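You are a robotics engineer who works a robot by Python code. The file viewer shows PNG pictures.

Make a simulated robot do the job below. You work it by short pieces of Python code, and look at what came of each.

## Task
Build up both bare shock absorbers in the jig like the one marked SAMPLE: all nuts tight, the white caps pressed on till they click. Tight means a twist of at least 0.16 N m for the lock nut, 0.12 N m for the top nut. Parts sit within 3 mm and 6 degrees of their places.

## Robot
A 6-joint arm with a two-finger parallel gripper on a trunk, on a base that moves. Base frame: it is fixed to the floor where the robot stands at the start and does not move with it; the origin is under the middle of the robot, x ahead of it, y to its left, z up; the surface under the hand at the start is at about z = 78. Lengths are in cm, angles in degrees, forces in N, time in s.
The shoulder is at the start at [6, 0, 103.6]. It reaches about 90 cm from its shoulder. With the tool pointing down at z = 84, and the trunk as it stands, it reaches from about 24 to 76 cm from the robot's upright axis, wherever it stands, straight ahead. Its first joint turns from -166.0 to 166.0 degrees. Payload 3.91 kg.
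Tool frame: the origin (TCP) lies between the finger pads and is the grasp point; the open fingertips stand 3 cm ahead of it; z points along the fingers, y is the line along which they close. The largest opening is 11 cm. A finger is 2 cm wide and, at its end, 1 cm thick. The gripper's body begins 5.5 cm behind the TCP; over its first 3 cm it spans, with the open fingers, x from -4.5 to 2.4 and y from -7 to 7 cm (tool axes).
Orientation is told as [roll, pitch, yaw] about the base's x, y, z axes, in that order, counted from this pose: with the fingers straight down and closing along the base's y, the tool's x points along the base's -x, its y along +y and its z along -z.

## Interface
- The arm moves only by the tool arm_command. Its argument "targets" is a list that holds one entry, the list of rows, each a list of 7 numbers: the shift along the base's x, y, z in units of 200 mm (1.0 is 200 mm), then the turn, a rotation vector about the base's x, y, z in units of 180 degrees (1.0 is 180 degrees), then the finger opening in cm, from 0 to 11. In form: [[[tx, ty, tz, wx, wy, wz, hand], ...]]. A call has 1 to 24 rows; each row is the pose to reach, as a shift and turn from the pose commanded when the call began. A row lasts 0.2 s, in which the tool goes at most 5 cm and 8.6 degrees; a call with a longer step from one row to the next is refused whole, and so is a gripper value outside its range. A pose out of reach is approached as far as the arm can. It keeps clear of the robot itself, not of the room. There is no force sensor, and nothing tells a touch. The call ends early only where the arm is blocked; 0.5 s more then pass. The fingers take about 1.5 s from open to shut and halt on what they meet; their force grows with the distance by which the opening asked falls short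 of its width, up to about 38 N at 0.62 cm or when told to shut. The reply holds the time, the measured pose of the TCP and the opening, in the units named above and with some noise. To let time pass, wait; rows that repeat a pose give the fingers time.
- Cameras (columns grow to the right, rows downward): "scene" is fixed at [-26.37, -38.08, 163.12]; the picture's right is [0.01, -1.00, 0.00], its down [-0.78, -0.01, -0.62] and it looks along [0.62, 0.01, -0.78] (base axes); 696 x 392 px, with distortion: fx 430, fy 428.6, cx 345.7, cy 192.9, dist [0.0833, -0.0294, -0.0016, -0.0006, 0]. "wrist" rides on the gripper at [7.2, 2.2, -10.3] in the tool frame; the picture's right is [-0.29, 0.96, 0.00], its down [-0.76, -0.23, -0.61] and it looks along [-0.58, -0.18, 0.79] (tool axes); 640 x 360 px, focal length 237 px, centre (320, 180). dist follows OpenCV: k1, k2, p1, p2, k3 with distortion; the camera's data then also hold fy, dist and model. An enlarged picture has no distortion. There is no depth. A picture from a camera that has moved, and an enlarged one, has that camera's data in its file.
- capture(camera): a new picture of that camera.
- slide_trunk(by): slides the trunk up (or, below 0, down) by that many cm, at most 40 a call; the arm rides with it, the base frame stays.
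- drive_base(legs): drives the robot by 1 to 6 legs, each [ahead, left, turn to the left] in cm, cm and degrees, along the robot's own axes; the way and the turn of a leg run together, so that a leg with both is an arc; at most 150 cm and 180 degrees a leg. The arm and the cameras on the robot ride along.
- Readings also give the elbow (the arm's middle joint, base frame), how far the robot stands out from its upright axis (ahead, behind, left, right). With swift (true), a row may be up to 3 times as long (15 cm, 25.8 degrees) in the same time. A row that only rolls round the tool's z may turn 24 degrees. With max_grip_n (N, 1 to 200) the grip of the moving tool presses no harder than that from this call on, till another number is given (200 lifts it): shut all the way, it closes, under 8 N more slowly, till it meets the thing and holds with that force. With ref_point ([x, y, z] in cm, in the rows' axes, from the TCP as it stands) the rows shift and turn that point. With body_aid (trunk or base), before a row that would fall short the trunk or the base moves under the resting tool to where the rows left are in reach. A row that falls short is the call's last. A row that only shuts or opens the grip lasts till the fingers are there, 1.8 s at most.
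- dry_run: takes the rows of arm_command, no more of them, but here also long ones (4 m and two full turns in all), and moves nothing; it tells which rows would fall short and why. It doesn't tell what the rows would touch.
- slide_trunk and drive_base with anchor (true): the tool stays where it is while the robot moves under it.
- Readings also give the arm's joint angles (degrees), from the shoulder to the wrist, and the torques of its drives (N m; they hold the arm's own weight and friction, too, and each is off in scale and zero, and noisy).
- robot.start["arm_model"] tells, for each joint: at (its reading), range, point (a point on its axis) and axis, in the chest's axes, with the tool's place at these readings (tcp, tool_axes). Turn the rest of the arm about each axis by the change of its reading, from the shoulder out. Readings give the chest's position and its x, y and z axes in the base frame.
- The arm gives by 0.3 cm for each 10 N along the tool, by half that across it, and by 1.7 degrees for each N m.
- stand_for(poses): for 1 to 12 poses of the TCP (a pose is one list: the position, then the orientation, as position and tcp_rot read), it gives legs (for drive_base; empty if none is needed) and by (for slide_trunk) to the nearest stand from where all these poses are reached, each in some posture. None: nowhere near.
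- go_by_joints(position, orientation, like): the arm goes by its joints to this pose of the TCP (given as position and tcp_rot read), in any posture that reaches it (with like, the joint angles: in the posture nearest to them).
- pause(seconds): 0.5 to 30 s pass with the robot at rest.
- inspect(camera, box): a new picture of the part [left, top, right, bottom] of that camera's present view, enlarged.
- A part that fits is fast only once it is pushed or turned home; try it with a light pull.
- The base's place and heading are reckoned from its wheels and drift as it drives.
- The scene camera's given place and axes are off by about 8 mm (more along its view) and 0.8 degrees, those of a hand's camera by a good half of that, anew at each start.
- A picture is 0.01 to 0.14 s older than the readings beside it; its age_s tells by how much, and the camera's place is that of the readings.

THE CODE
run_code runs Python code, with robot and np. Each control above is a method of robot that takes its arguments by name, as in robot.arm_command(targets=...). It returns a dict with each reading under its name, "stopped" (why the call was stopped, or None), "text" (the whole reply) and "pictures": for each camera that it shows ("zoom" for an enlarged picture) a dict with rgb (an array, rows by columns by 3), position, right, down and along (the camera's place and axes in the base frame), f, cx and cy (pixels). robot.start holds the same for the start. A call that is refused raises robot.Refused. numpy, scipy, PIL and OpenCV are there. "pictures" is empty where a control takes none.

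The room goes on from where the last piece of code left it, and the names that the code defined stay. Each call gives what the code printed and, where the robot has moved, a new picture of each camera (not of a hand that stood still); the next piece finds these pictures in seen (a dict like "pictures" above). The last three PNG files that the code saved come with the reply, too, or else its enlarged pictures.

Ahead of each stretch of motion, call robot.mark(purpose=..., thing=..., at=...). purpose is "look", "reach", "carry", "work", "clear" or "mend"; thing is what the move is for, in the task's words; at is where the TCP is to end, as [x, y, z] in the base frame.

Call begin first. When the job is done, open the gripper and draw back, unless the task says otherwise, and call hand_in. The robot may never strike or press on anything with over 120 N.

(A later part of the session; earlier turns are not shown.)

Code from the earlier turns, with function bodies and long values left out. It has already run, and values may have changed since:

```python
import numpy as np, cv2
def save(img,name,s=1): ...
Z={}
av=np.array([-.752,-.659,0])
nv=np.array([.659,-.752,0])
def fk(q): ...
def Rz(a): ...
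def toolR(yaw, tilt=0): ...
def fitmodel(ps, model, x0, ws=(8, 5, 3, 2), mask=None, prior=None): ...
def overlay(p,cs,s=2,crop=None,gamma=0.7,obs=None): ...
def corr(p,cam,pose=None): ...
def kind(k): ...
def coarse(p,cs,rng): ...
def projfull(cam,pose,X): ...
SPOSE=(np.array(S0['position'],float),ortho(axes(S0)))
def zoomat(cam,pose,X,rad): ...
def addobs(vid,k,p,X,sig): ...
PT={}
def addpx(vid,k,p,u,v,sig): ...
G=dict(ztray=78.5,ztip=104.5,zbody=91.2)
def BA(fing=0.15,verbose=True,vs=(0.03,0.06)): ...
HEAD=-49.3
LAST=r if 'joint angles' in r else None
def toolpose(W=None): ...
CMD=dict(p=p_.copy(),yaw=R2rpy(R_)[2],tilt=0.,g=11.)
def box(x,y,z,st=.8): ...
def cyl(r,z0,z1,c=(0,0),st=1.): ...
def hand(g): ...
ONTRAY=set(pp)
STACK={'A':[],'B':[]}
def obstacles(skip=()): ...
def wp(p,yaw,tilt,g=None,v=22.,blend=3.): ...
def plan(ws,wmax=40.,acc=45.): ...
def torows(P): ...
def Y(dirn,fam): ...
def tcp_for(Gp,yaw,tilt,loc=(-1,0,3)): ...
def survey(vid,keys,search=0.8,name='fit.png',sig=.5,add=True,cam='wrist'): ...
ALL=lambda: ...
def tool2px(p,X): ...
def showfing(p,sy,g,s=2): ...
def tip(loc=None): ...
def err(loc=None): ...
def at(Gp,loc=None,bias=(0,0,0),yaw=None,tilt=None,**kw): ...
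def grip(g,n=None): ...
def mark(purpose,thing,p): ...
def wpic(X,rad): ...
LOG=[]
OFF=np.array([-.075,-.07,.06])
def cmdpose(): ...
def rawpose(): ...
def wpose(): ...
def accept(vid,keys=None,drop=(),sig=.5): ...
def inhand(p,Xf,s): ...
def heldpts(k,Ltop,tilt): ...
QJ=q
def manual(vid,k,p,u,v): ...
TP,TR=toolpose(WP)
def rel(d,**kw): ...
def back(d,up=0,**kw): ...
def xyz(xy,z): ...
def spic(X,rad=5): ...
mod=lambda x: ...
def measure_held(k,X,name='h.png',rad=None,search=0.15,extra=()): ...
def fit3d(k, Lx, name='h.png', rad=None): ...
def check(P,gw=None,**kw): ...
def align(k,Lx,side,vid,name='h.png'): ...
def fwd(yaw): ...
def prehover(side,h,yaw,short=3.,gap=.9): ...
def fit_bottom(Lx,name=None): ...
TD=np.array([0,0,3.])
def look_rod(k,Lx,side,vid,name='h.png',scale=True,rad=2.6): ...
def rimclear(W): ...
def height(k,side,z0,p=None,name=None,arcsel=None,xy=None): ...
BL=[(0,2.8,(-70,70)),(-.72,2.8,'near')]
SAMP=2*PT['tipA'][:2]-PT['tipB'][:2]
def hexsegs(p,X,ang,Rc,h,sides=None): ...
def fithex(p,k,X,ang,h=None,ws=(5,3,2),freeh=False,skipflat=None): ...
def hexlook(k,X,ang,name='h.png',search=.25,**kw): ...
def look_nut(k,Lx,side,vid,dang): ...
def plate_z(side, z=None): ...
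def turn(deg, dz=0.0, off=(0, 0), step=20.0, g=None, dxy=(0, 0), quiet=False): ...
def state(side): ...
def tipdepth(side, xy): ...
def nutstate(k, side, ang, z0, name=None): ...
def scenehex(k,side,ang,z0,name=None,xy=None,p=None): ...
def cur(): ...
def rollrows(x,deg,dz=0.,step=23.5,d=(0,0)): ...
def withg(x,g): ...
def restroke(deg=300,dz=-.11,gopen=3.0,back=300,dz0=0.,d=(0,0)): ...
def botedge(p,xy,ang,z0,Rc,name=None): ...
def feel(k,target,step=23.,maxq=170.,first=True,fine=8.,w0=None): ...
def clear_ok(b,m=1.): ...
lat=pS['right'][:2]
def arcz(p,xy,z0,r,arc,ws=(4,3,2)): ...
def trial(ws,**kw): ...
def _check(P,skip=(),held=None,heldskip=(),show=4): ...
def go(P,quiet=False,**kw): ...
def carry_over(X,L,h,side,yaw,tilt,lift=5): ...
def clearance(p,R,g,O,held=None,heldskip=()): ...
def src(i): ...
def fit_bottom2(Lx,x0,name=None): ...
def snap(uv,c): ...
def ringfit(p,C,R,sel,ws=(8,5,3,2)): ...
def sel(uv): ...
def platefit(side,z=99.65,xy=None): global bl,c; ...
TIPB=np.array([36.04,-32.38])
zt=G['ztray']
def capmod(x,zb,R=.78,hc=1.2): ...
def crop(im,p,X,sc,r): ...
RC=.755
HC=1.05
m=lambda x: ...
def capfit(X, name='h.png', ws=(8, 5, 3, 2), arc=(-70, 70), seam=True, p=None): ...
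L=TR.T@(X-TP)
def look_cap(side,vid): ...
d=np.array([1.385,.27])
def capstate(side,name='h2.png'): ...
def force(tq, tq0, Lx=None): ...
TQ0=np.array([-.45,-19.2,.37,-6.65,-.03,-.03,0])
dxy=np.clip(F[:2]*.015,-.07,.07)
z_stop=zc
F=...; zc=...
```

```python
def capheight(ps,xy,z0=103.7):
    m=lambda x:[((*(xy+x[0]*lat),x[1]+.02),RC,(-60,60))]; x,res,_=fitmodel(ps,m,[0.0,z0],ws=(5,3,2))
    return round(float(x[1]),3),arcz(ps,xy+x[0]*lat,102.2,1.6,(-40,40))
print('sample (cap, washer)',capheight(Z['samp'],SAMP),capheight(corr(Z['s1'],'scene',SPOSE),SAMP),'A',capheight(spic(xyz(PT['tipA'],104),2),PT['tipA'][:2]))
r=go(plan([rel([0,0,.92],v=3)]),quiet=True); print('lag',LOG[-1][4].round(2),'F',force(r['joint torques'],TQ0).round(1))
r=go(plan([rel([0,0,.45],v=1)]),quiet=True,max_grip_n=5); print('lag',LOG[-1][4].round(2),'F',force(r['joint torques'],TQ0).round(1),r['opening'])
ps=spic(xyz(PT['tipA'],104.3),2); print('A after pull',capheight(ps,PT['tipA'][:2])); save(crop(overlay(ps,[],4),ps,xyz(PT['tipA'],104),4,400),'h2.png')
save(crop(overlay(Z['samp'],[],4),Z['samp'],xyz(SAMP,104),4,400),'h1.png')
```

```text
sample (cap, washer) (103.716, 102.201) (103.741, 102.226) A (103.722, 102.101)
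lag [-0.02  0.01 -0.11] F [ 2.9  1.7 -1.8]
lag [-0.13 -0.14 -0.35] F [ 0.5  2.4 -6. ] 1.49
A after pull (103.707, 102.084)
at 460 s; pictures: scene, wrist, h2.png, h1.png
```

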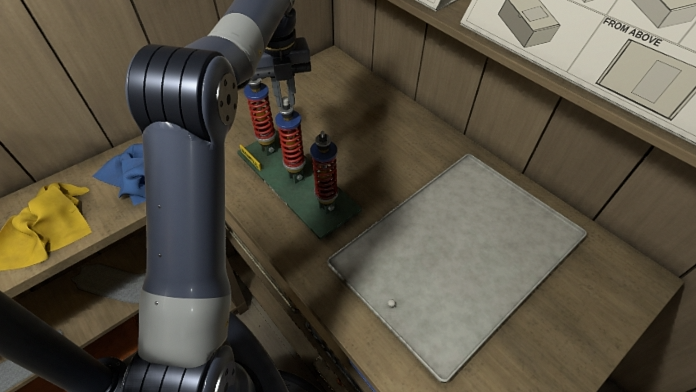

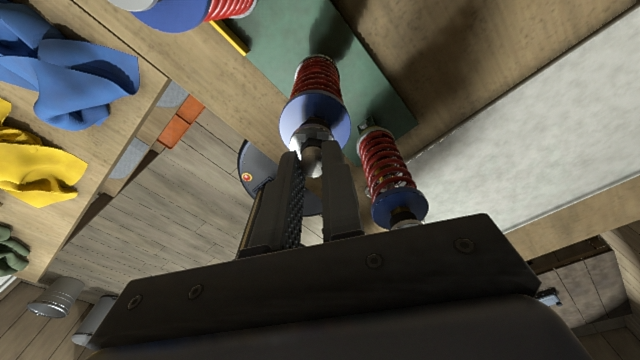

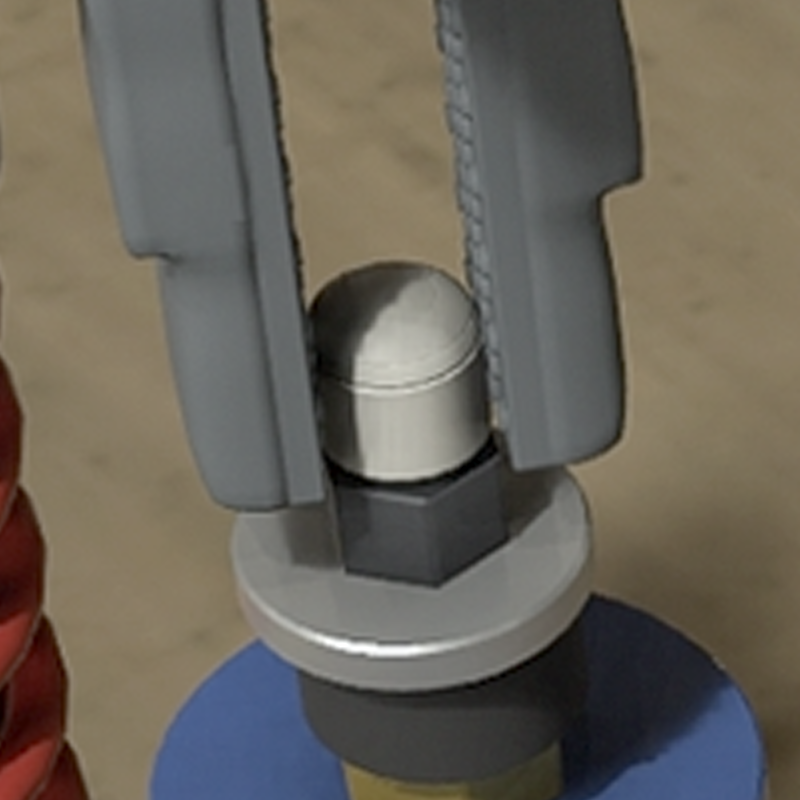

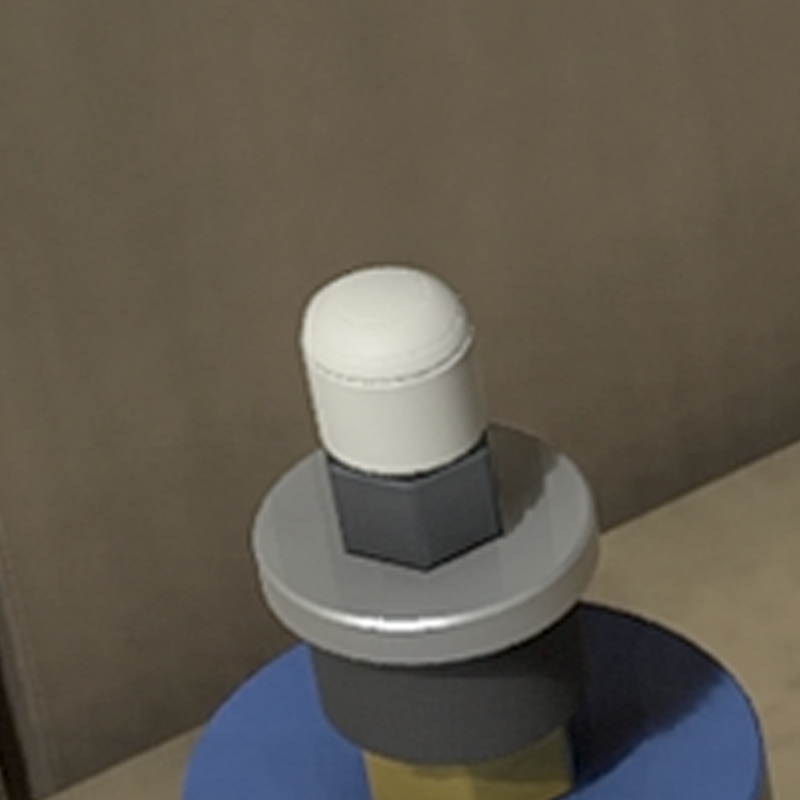

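```python
pA=spic(xyz(PT['tipA'],104),2)
out=[]
for nm,ps,xy,a0 in (('S',Z['samp'],SAMP,15.),('A',pA,PT['tipA'][:2],16.)):
    zn_=scenehex('nut',nm,a0,103.55,xy=xy,p=ps)
    zc_=capheight(ps,xy); zp=height('blue',nm,99.7,p=ps,arcsel=BL,xy=xy)
    ztop=arcz(ps,xy,104.9,.62,(150,210),ws=(8,5,3,2))
    print(nm,'nut top',round(zn_,3),'cap',zc_,'gap',round(zc_[0]-zn_,3),'plate',round(zp,3),'dome far',ztop)
    cs=[((*xy,zc_[0]),RC,'near'),((*xy,zc_[0]+HC),RC,'near'),((*xy,zn_),.87,'near'),((*xy,zn_-.94),.87,'near'),((*xy,102.2),1.6,'near')]
    out.append(crop(overlay(ps,cs,5,gamma=.55),ps,xyz(xy,103.7),5,330))
save(np.hstack(out),'h.png')
```

```text
scene: nut top z [103.618  -0.     14.968]
blue S z [99.66 -0.01] 0.19
S nut top 103.618 cap (103.716, 102.201) gap 0.098 plate 99.662 dome far 105.037
  scene: nut top z [103.53    0.007  16.09 ]
blue A z [99.62  0.04] 0.2
A nut top 103.53 cap (103.725, 102.101) gap 0.195 plate 99.62 dome far 105.056
at 460 s; pictures: h.png
```

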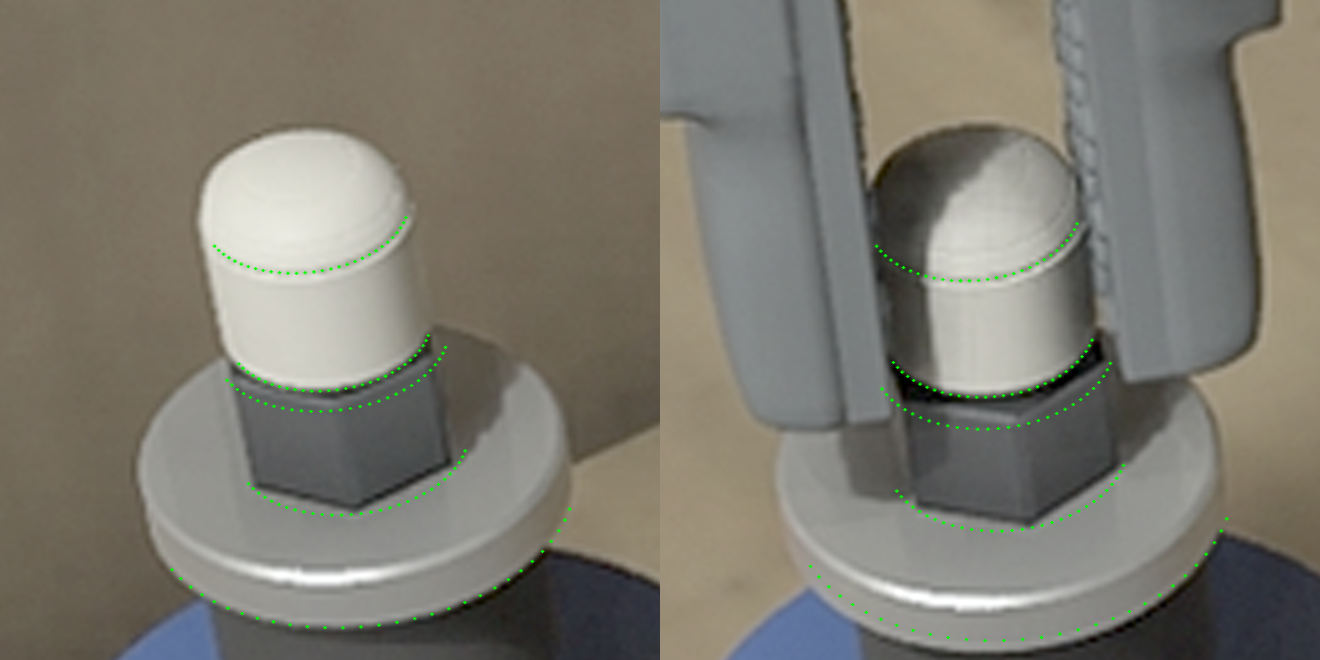

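```python
mark('clear','white cap',CMD['p']+[0,0,3.5]); grip(2.8); STACK['A']=[(2.8,99.72),(1.6,102.5),(.8,105.35)]
y0=CMD['yaw']; yc=-160.; g1=xyz(PT['cap1'],zt+.28)
ws=[rel([0,0,4.0],blend=1.8),at(xyz(PT['tipB']+1*nv+2*av,108.2),TD,blend=4),at(g1+[4,3,16],TD,yaw=yc,blend=9),at(g1+[0,0,2.3],TD,yaw=yc,bias=OFF,v=14)]
P,ok,b=trial(ws,show=6)
if ok and clear_ok(b,.35):
    mark('reach','white cap',g1+[0,0,3]); go(P)
    Xq,p=capfit(xyz(PT['cap1'],zt),ws=(20,10,5,2),seam=False)
    ps=spic(xyz(PT['tipA'],104.3),2); print('A',capheight(ps,PT['tipA'][:2])); save(overlay(ps,[],2),'h2.png')
```

```text
t 460.5 tcp [ 45.36  -24.227 107.189] err [-0.109 -0.17   0.014] rot err [-0.1   0.01  0.11] open 2.78 q [-41.7, 42.6, 0.0, 50.0, -0.2, 87.2, 157.2] tq [-0.79, -18.39, 0.39, -6.98, -0.05, -0.01, 0.02] chest z 103.53
18 rows; ik ok True q end [  5.  39.   0. 106.  -0.  35. 106.] min j4 46.0 min j6 35.0 j7 106.0 157.0 max dq 7.0
  clear: [('fing/stackA', 0.5), ('fing/rodA', 0.9), ('fing/cap1', 1.1), ('fing/rim', 1.9), ('fing/tray', 2.5), ('fing/rodB', 2.8)]
t 465.2 tcp [ 11.809 -46.929  84.081] err [-0.194 -0.136  0.004] rot err [-0.06  0.06  0.04] open 2.78 q [4.6, 38.9, 0.0, 106.3, 0.0, 34.7, 106.1] tq [-0.09, -13.8, 0.46, -3.25, -0.01, 0.11, -0.06] chest z 103.58
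cap [ 12.103 -46.94   78.557] shift [ 0.176 -0.076  0.   ] res 0.35 in tool [0.28  0.108 5.524]
numpy/_core/fromnumeric.py:3860: RuntimeWarning: Mean of empty slice.
  return _methods._mean(a, axis=axis, dtype=dtype,
numpy/_core/_methods.py:144: RuntimeWarning: invalid value encountered in scalar divide
  ret = ret.dtype.type(ret / rcount)
A (103.933, 102.2)
at 465 s; pictures: scene, wrist, h.png, h2.png
```

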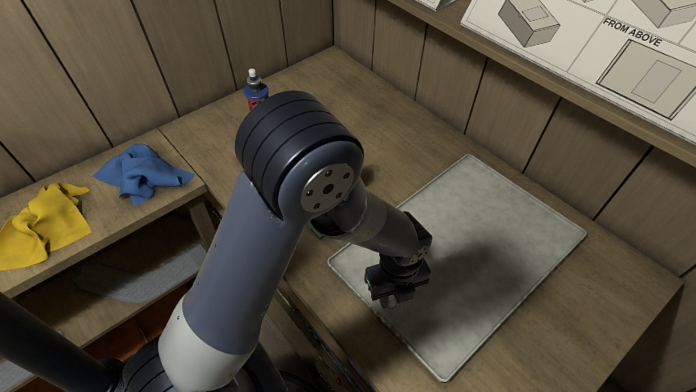

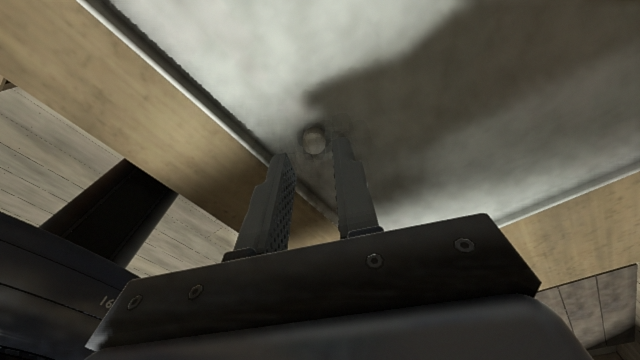

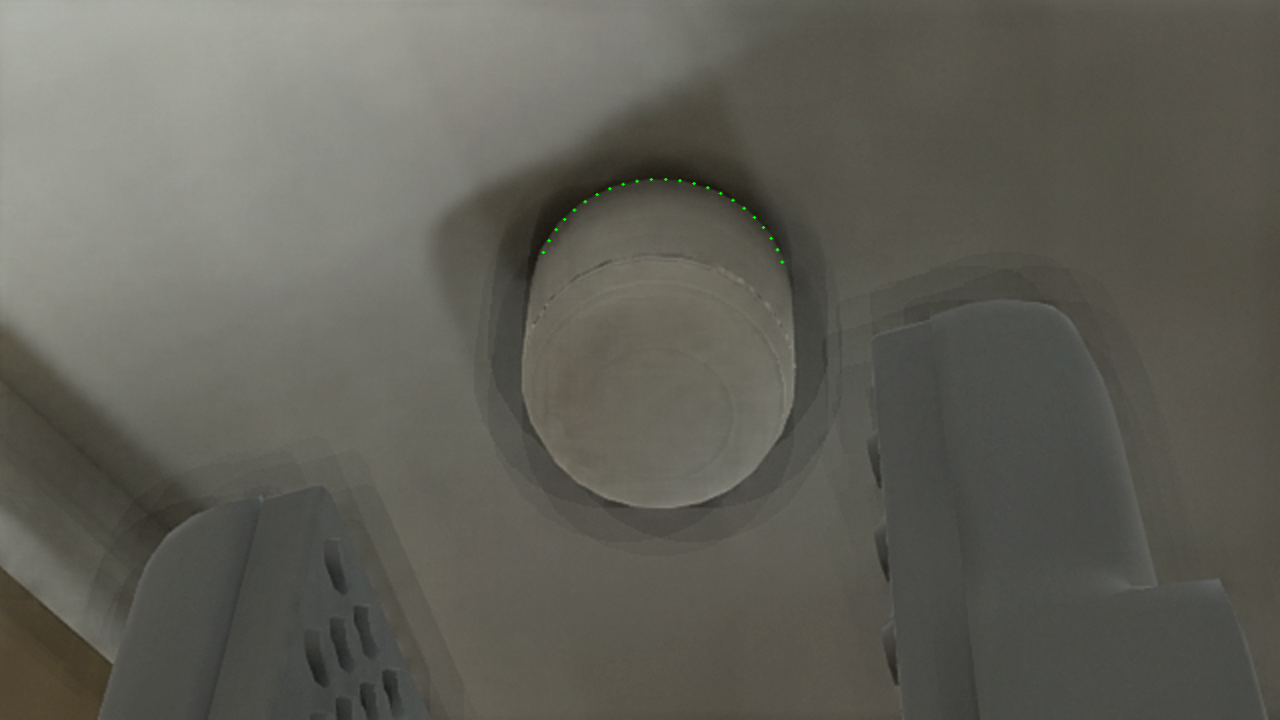

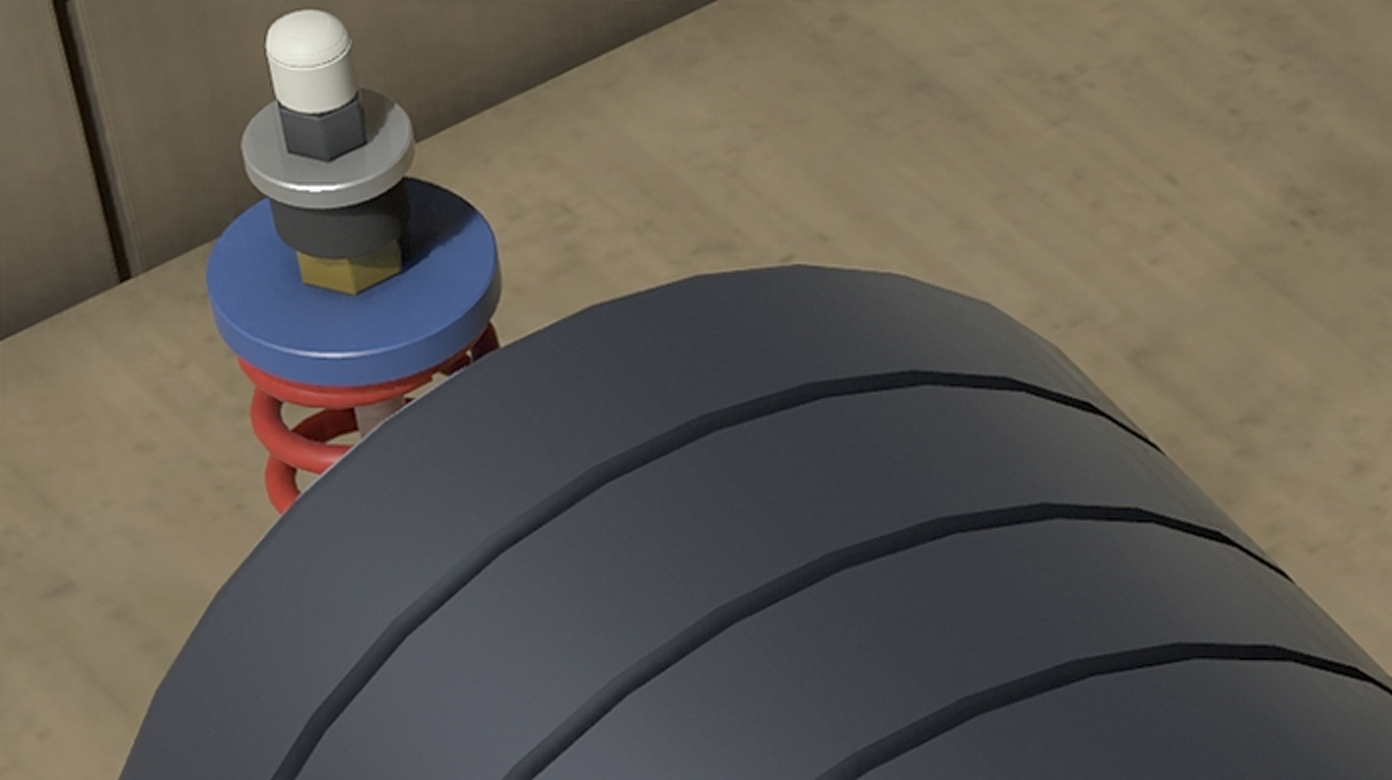

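```python
g1=xyz(Xq,zt+.3)
go(plan([at(g1+[0,0,1.2],TD,bias=(err(TD)+OFF)/2,v=5,blend=.4),at(g1,TD,bias=(err(TD)+OFF)/2,v=5)]),quiet=True); print('tips',tip(TD)-g1,LAST['joint torques'])
grip(0,36)
X,p=capfit(Xq,'h0.png',seam=False,arc=(-55,45)); L=TR.T@(X-TP)
ycB=-172.
ph=xyz(TIPB,G['ztip']+.45)-1.45*fwd(ycB)
ws=[at(X+[0,0,12],L,v=16,blend=7),at(ph+[-6,-3,2.4],L,yaw=ycB+2,blend=5),at(ph+[0,0,.8],L,yaw=ycB,bias=OFF,v=12,blend=.8),at(ph,L,yaw=ycB,bias=OFF,v=8)]
P,ok,b=trial(ws,gw=1.4,skip=['cap1'],held=heldpts('cap1',L-[0,0,1.55],0),show=8)
b.pop(('held','rodB')); b.pop(('fing','rodB'))
if ok and clear_ok(b,1.2) and abs(LAST['opening']-1.43)<.1 and abs(L[0])<.2:
    mark('carry','white cap',at(xyz(TIPB,103.7),L,yaw=ycB)['p']); go(P); ONTRAY.discard('cap1'); TQ1=np.array(LAST['joint torques'])
    Xr,Xt=look_cap('B','v66')
    ps=spic(xyz(PT['tipA'],104.3),2); print('A',capheight(ps,PT['tipA'][:2])); save(overlay(ps,[],2),'h2.png')
```

```text
tips [ 0.09  -0.002 -0.044] [-0.7, -14.55, 0.41, -2.66, 0.01, -0.07, 0.01]
t 467.2 tcp [ 12.206 -46.968  81.81 ] err [-0.033 -0.132 -0.015] rot err [-0.01  0.04  0.04] open 1.38 q [4.3, 42.4, 0.0, 105.8, 0.0, 31.7, 106.4] tq [-0.56, -15.14, 0.4, -2.81, -0.01, 0.05, 0.0] chest z 103.58
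cap [ 12.161 -46.95   78.557] shift [ 0.058 -0.01   0.   ] res 0.27 in tool [-0.034 -0.032  3.253]
15 rows; ik ok True q end [-30.  29.   0.  70.  -0.  81. 152.] min j4 70.0 min j6 32.0 j7 106.0 152.0 max dq 6.0
  clear: [('held/rodB', 0.3), ('fing/rodB', 0.6), ('held/tray', 0.8), ('fing/tray', 1.1), ('fing/rim', 1.4), ('held/stackB', 1.5), ('fing/stackB', 1.7), ('body/rodB', 9.0)]
t 471.2 tcp [ 34.667 -32.601 108.356] err [-0.05  -0.062  0.07 ] rot err [ 0.01 -0.07 -0.03] open 1.38 q [-29.8, 28.5, 0.0, 70.3, 0.1, 81.1, 152.5] tq [-0.24, -15.19, 0.35, -6.38, 0.06, 0.03, -0.04] chest z 103.58
cap [ 34.693 -32.485 105.103] shift [0.061 0.088 0.   ] res 0.42 in tool [ 0.038 -0.111  3.253]
  tipB [-0.047 -0.032  0.   ] 0.976 0.2
tip [ 35.978 -32.336 104.643] tip-held [ 1.285  0.149 -0.46 ] by scale [ 1.192  0.175 -0.652]
A (103.708, 102.081)
at 471 s; pictures: scene, wrist, h0.png, h.png, h2.png
```

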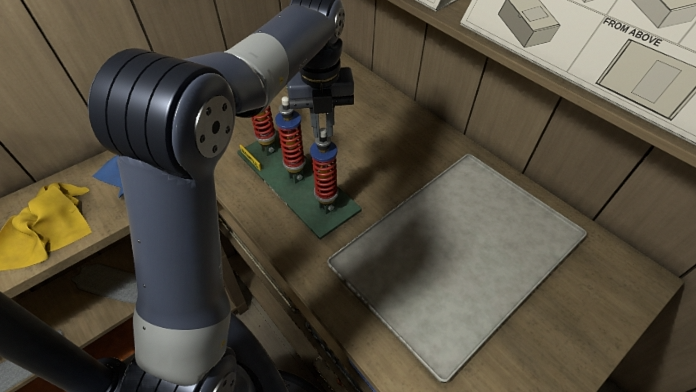

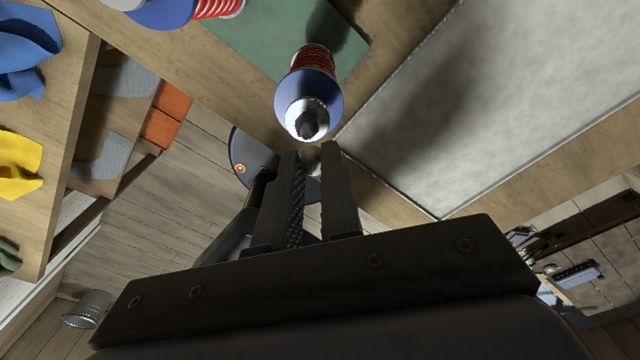

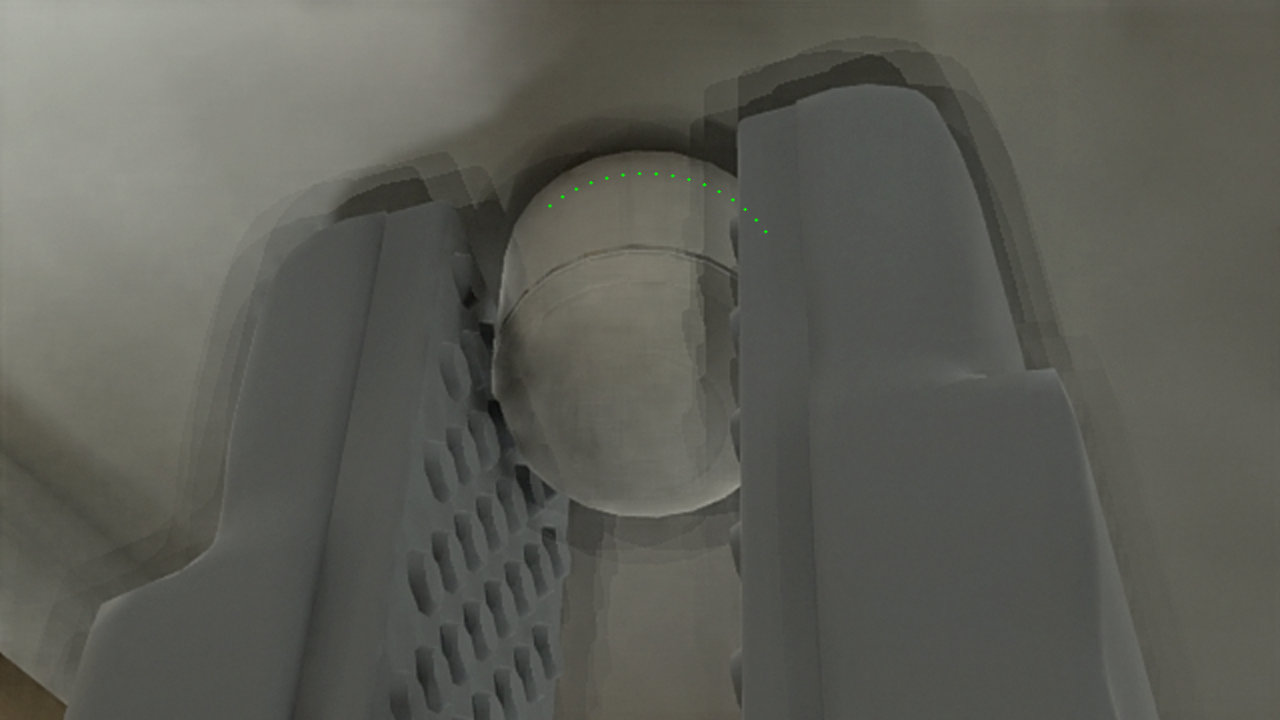

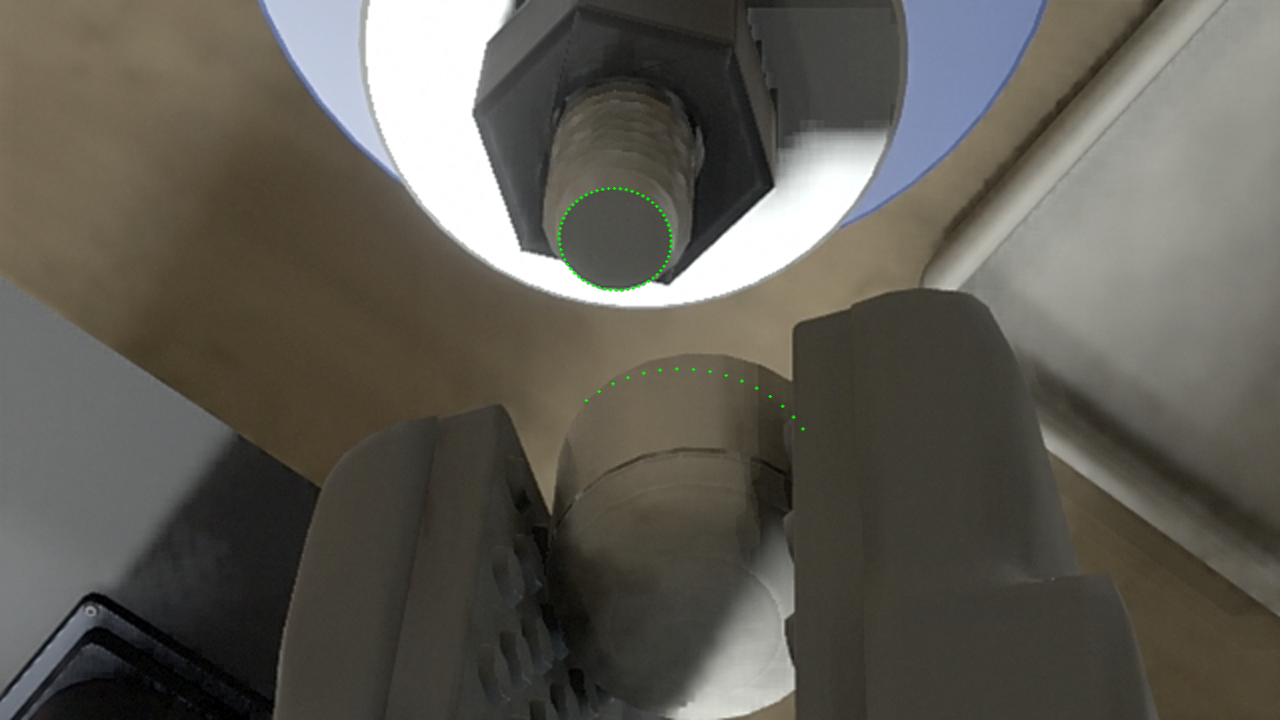

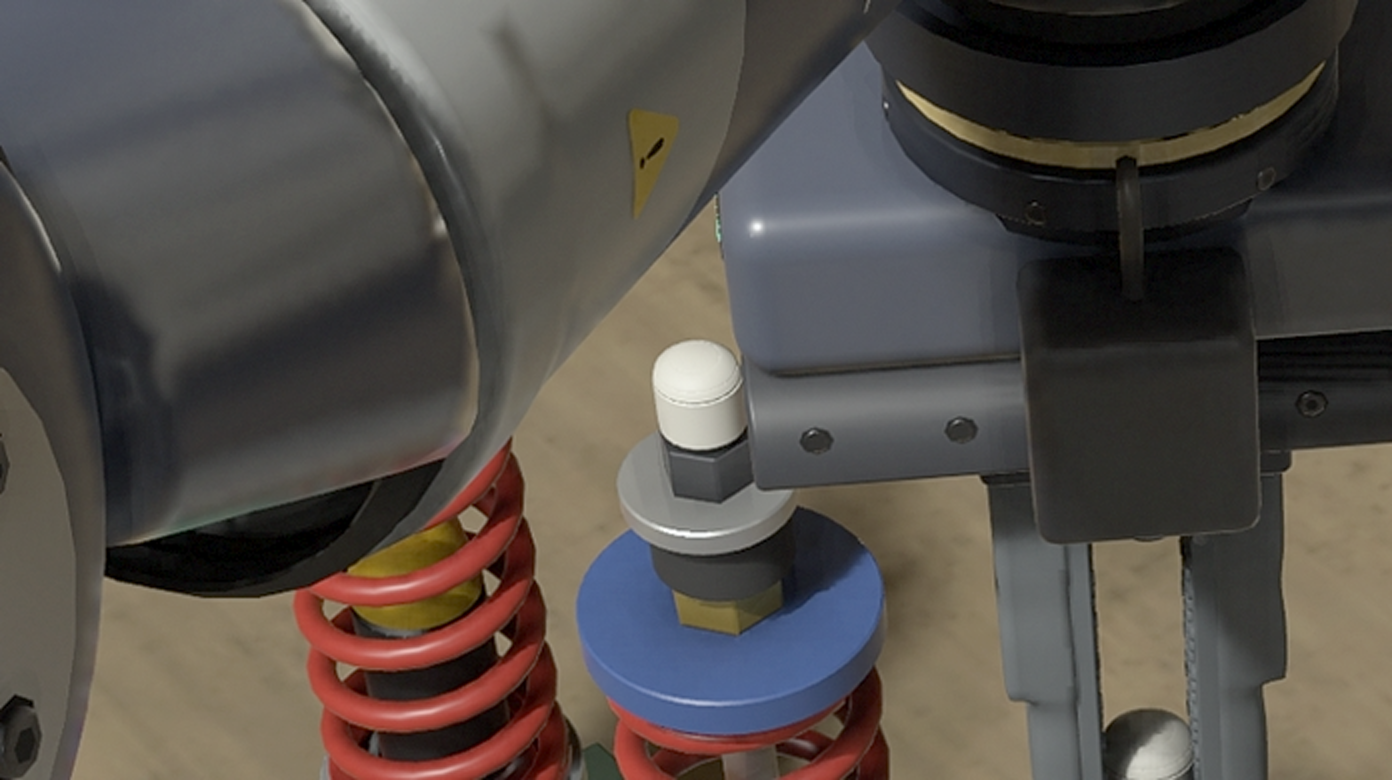

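```python
L=np.array([.13,.03,3.253])
Xr,p=capfit(tip(L),'h0.png',seam=True,arc=(-55,30),ws=(6,4,2)); L=TR.T@(Xr-TP)
Xr,Xt=look_cap('B','v66'); print(CMD['p'], 'by turning axis',np.array([36.14,-32.39])-(toolR(ycB)@[L[0],L[1]-.03,0])[:2]-CMD['p'][:2])
```

```text
cap [ 34.807 -32.562 105.103] shift [0.004 0.05  0.   ] res 0.97 in tool [ 0.141 -0.019  3.253]
cap [ 34.768 -32.597 105.103] shift [-0.039 -0.035  0.   ] res 0.14 in tool [0.097 0.01  3.253]
  tipB [-0.047 -0.032  0.   ] 0.976 0.2
tip [ 35.978 -32.336 104.643] tip-held [ 1.21   0.261 -0.46 ] by scale [ 1.115  0.287 -0.655]
[ 34.717 -32.539 108.286] by turning axis [1.29 0.08]
at 471 s; pictures: h0.png, h.png
```

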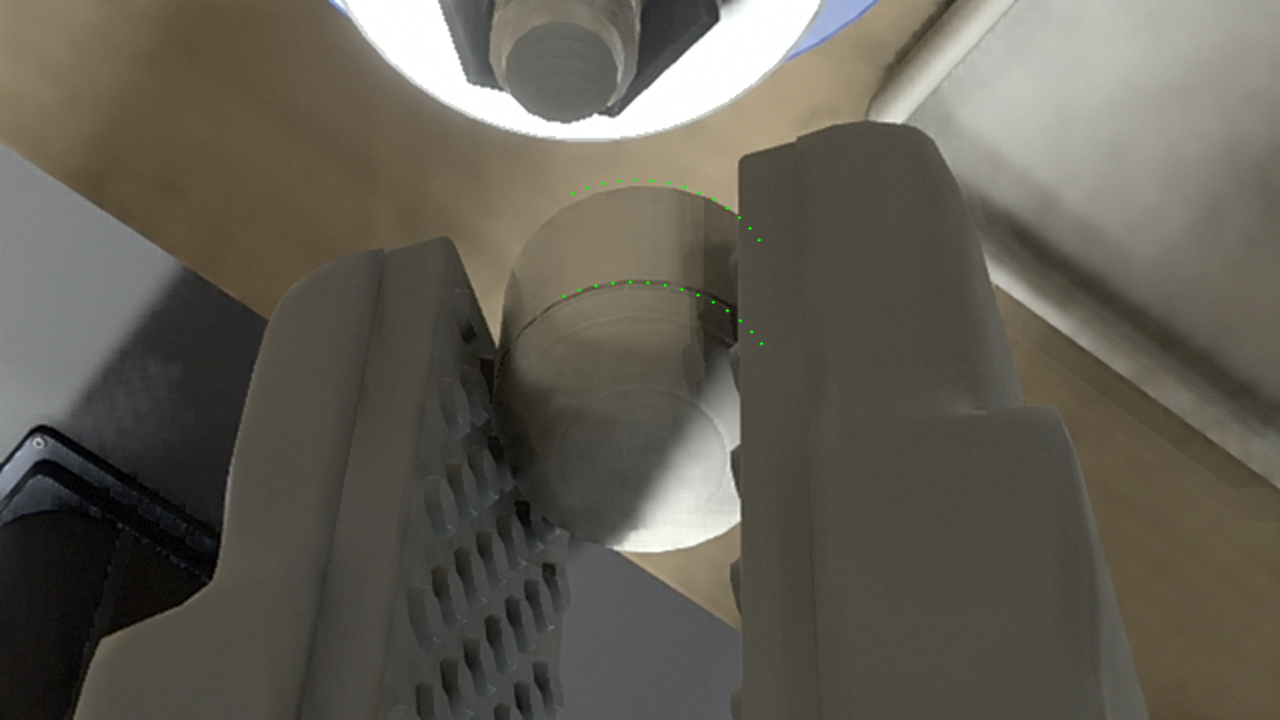

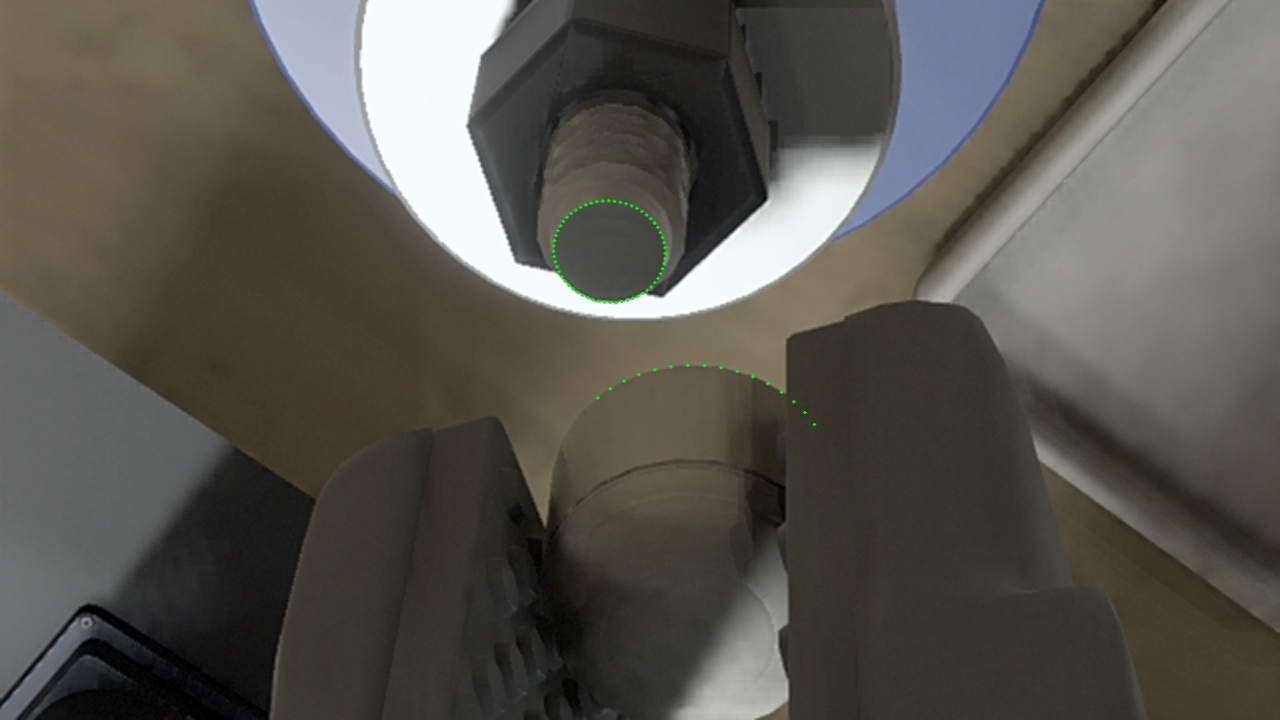

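```python
L=TR.T@(Xr-TP); d=np.array([1.27,.245])
r=go(plan([rel([*d,-.15],v=5,blend=.12),rel([*d,-.85],v=1.3)]))
TQ0=np.array([-.45,-15.8,.38,-6.35,-.02,-.03,0]); F=force(r['joint torques'],TQ0); print('lag',LOG[-1][4].round(2),'F',F.round(1))
zc=capstate('B')
```

```text
t 472.5 tcp [ 35.959 -32.375 107.45 ] err [-0.029 -0.081  0.013] rot err [ 0.01 -0.12 -0.07] open 1.38 q [-30.5, 30.5, 0.0, 68.9, 0.1, 80.4, 153.2] tq [-0.6, -15.95, 0.34, -6.49, -0.04, -0.08, -0.01] chest z 103.58
lag [ 0.01 -0.09 -0.02] F [-0.2  0.1 -0.3]
cap [ 36.068 -32.373 104.197] shift [ 0.005 -0.002  0.   ] res 0.18 in tool [0.102 0.013 3.253]
scene: cap bottom [  0.038 104.135] 0.14
at 472 s; pictures: scene, wrist, h.png, h2.png
```

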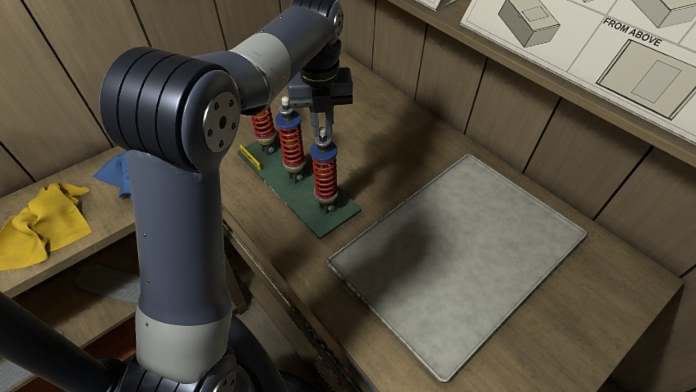

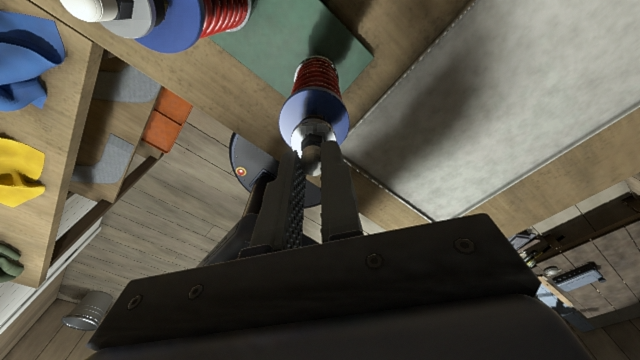

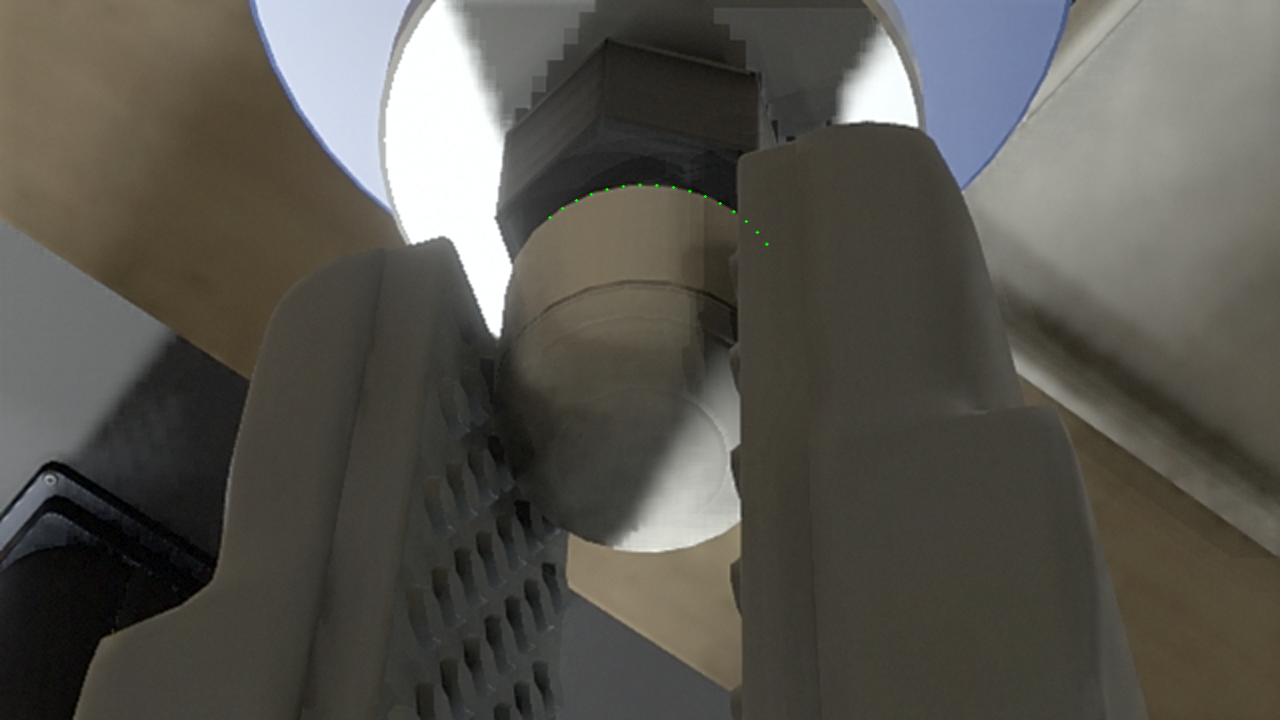

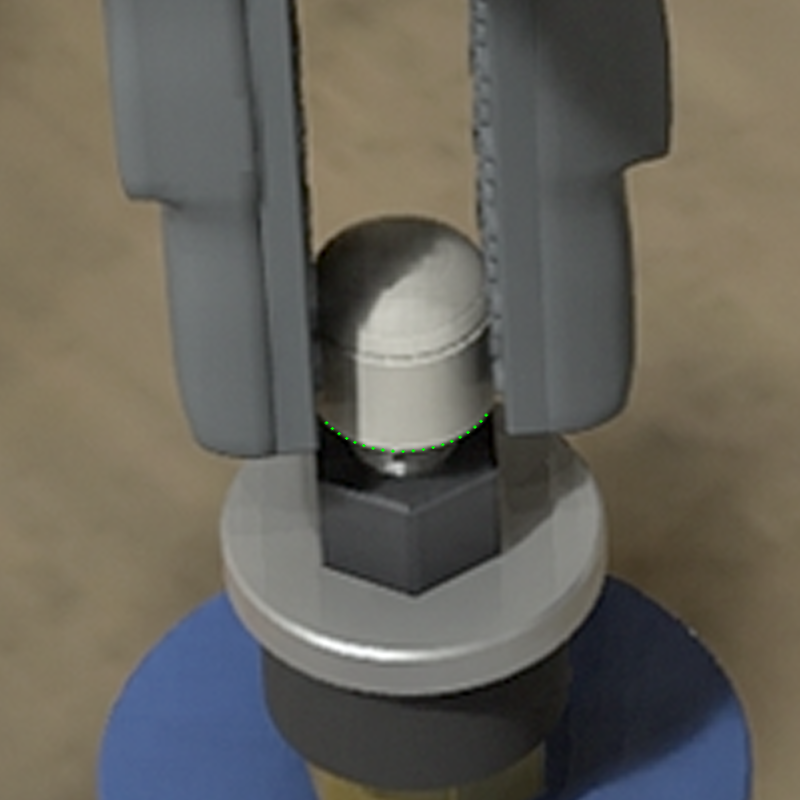

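```python
mark('work','white cap',CMD['p']-[0,0,.45])
r=go(plan([rel([0,0,-1.22],v=1.5)]),quiet=True); F=force(r['joint torques'],TQ0); print('cmd bottom',round(CMD['p'][2]+OFF[2]-L[2],2),'lag',LOG[-1][4].round(2),'F',F.round(1),r['joint torques'],r['opening'])
ps=spic(xyz(PT['tipB'],104.3),2); print('B',capheight(ps,PT['tipB'][:2]),'nut',scenehex('nut','B',4.,103.55,p=ps)); save(crop(overlay(ps,[],4),ps,xyz(PT['tipB'],104),4,400),'h2.png')
capfit(tip(L),'h.png',seam=False,arc=(-55,45));
```

```text
cmd bottom 103.02 lag [-0.01 -0.    0.78] F [ 1.2 -0.5 16.8] [-0.2, -7.62, 0.36, -0.38, 0.02, 0.35, -0.06] 1.38
  scene: nut top z [103.527   0.024   4.111]
B (103.712, 102.188) nut 103.52698413905331
cap [ 36.109 -32.3   103.746] shift [0.001 0.001 0.   ] res 0.15 in tool [0.099 0.009 3.253]
at 474 s; pictures: scene, wrist, h2.png, h.png
```

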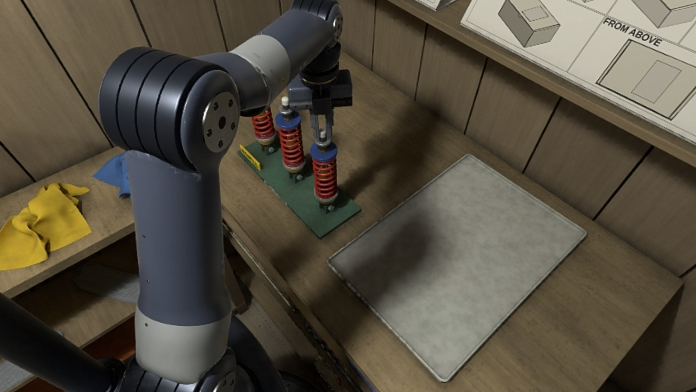

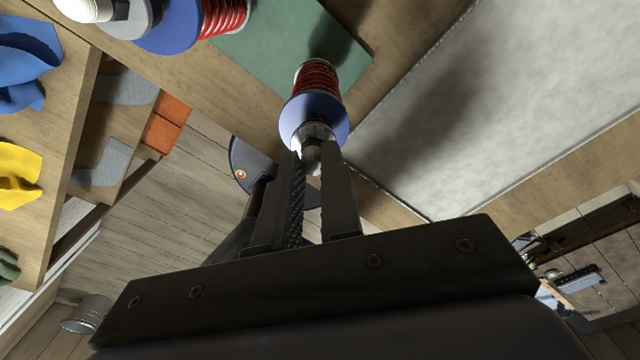

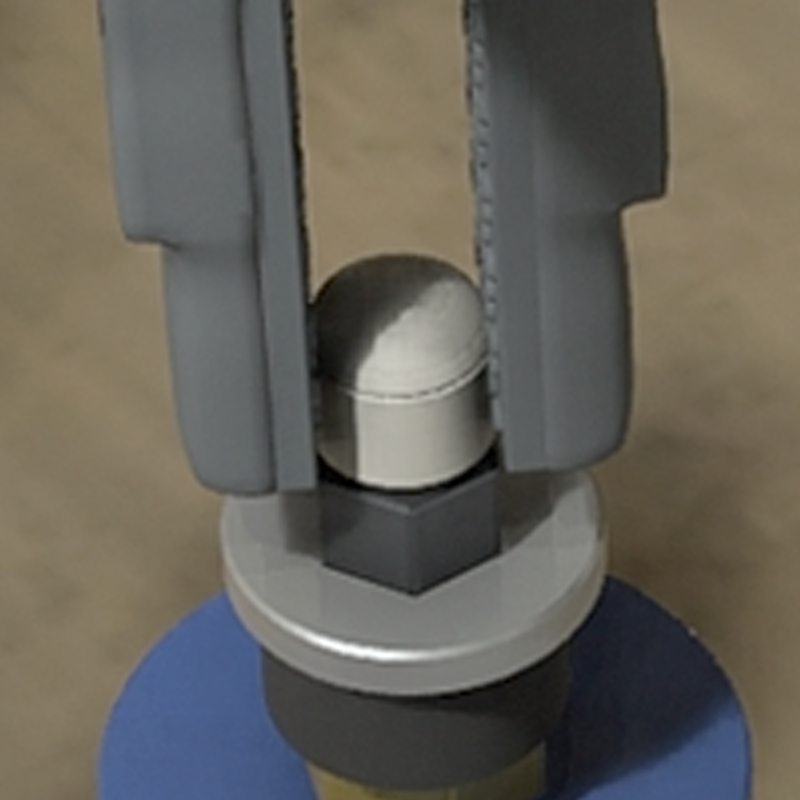

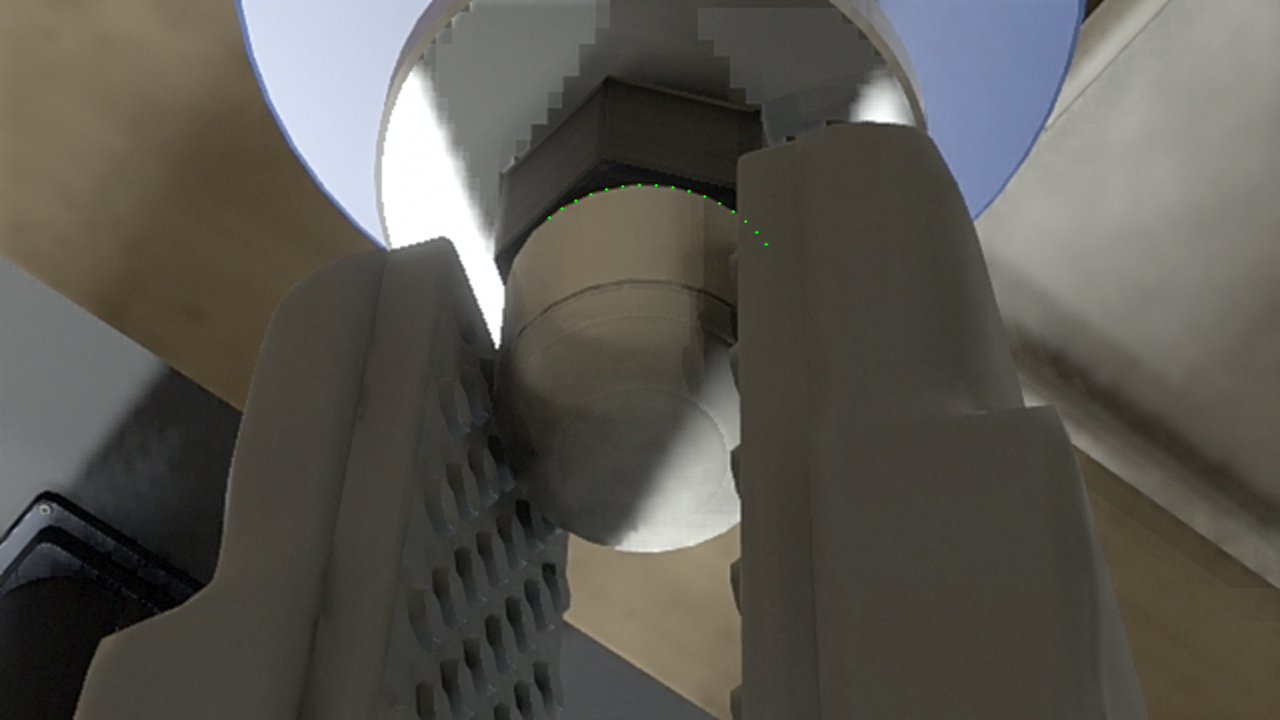

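```python
r=go(plan([rel([0,0,.7],v=3,blend=.1),rel([0,0,1.0],v=1)]),quiet=True); print('lag',LOG[-1][4].round(2),'F',force(r['joint torques'],TQ0).round(1),r['opening'])
ps=spic(xyz(PT['tipB'],104.3),2); print('B after pull',capheight(ps,PT['tipB'][:2])); save(crop(overlay(ps,[],4),ps,xyz(PT['tipB'],104),4,400),'h2.png')
```

```text
lag [ 0.02  0.04 -0.23] F [ 2.9 -0.9 -5.1] 1.37
B after pull (103.719, 102.19)
at 475 s; pictures: scene, wrist, h2.png
```

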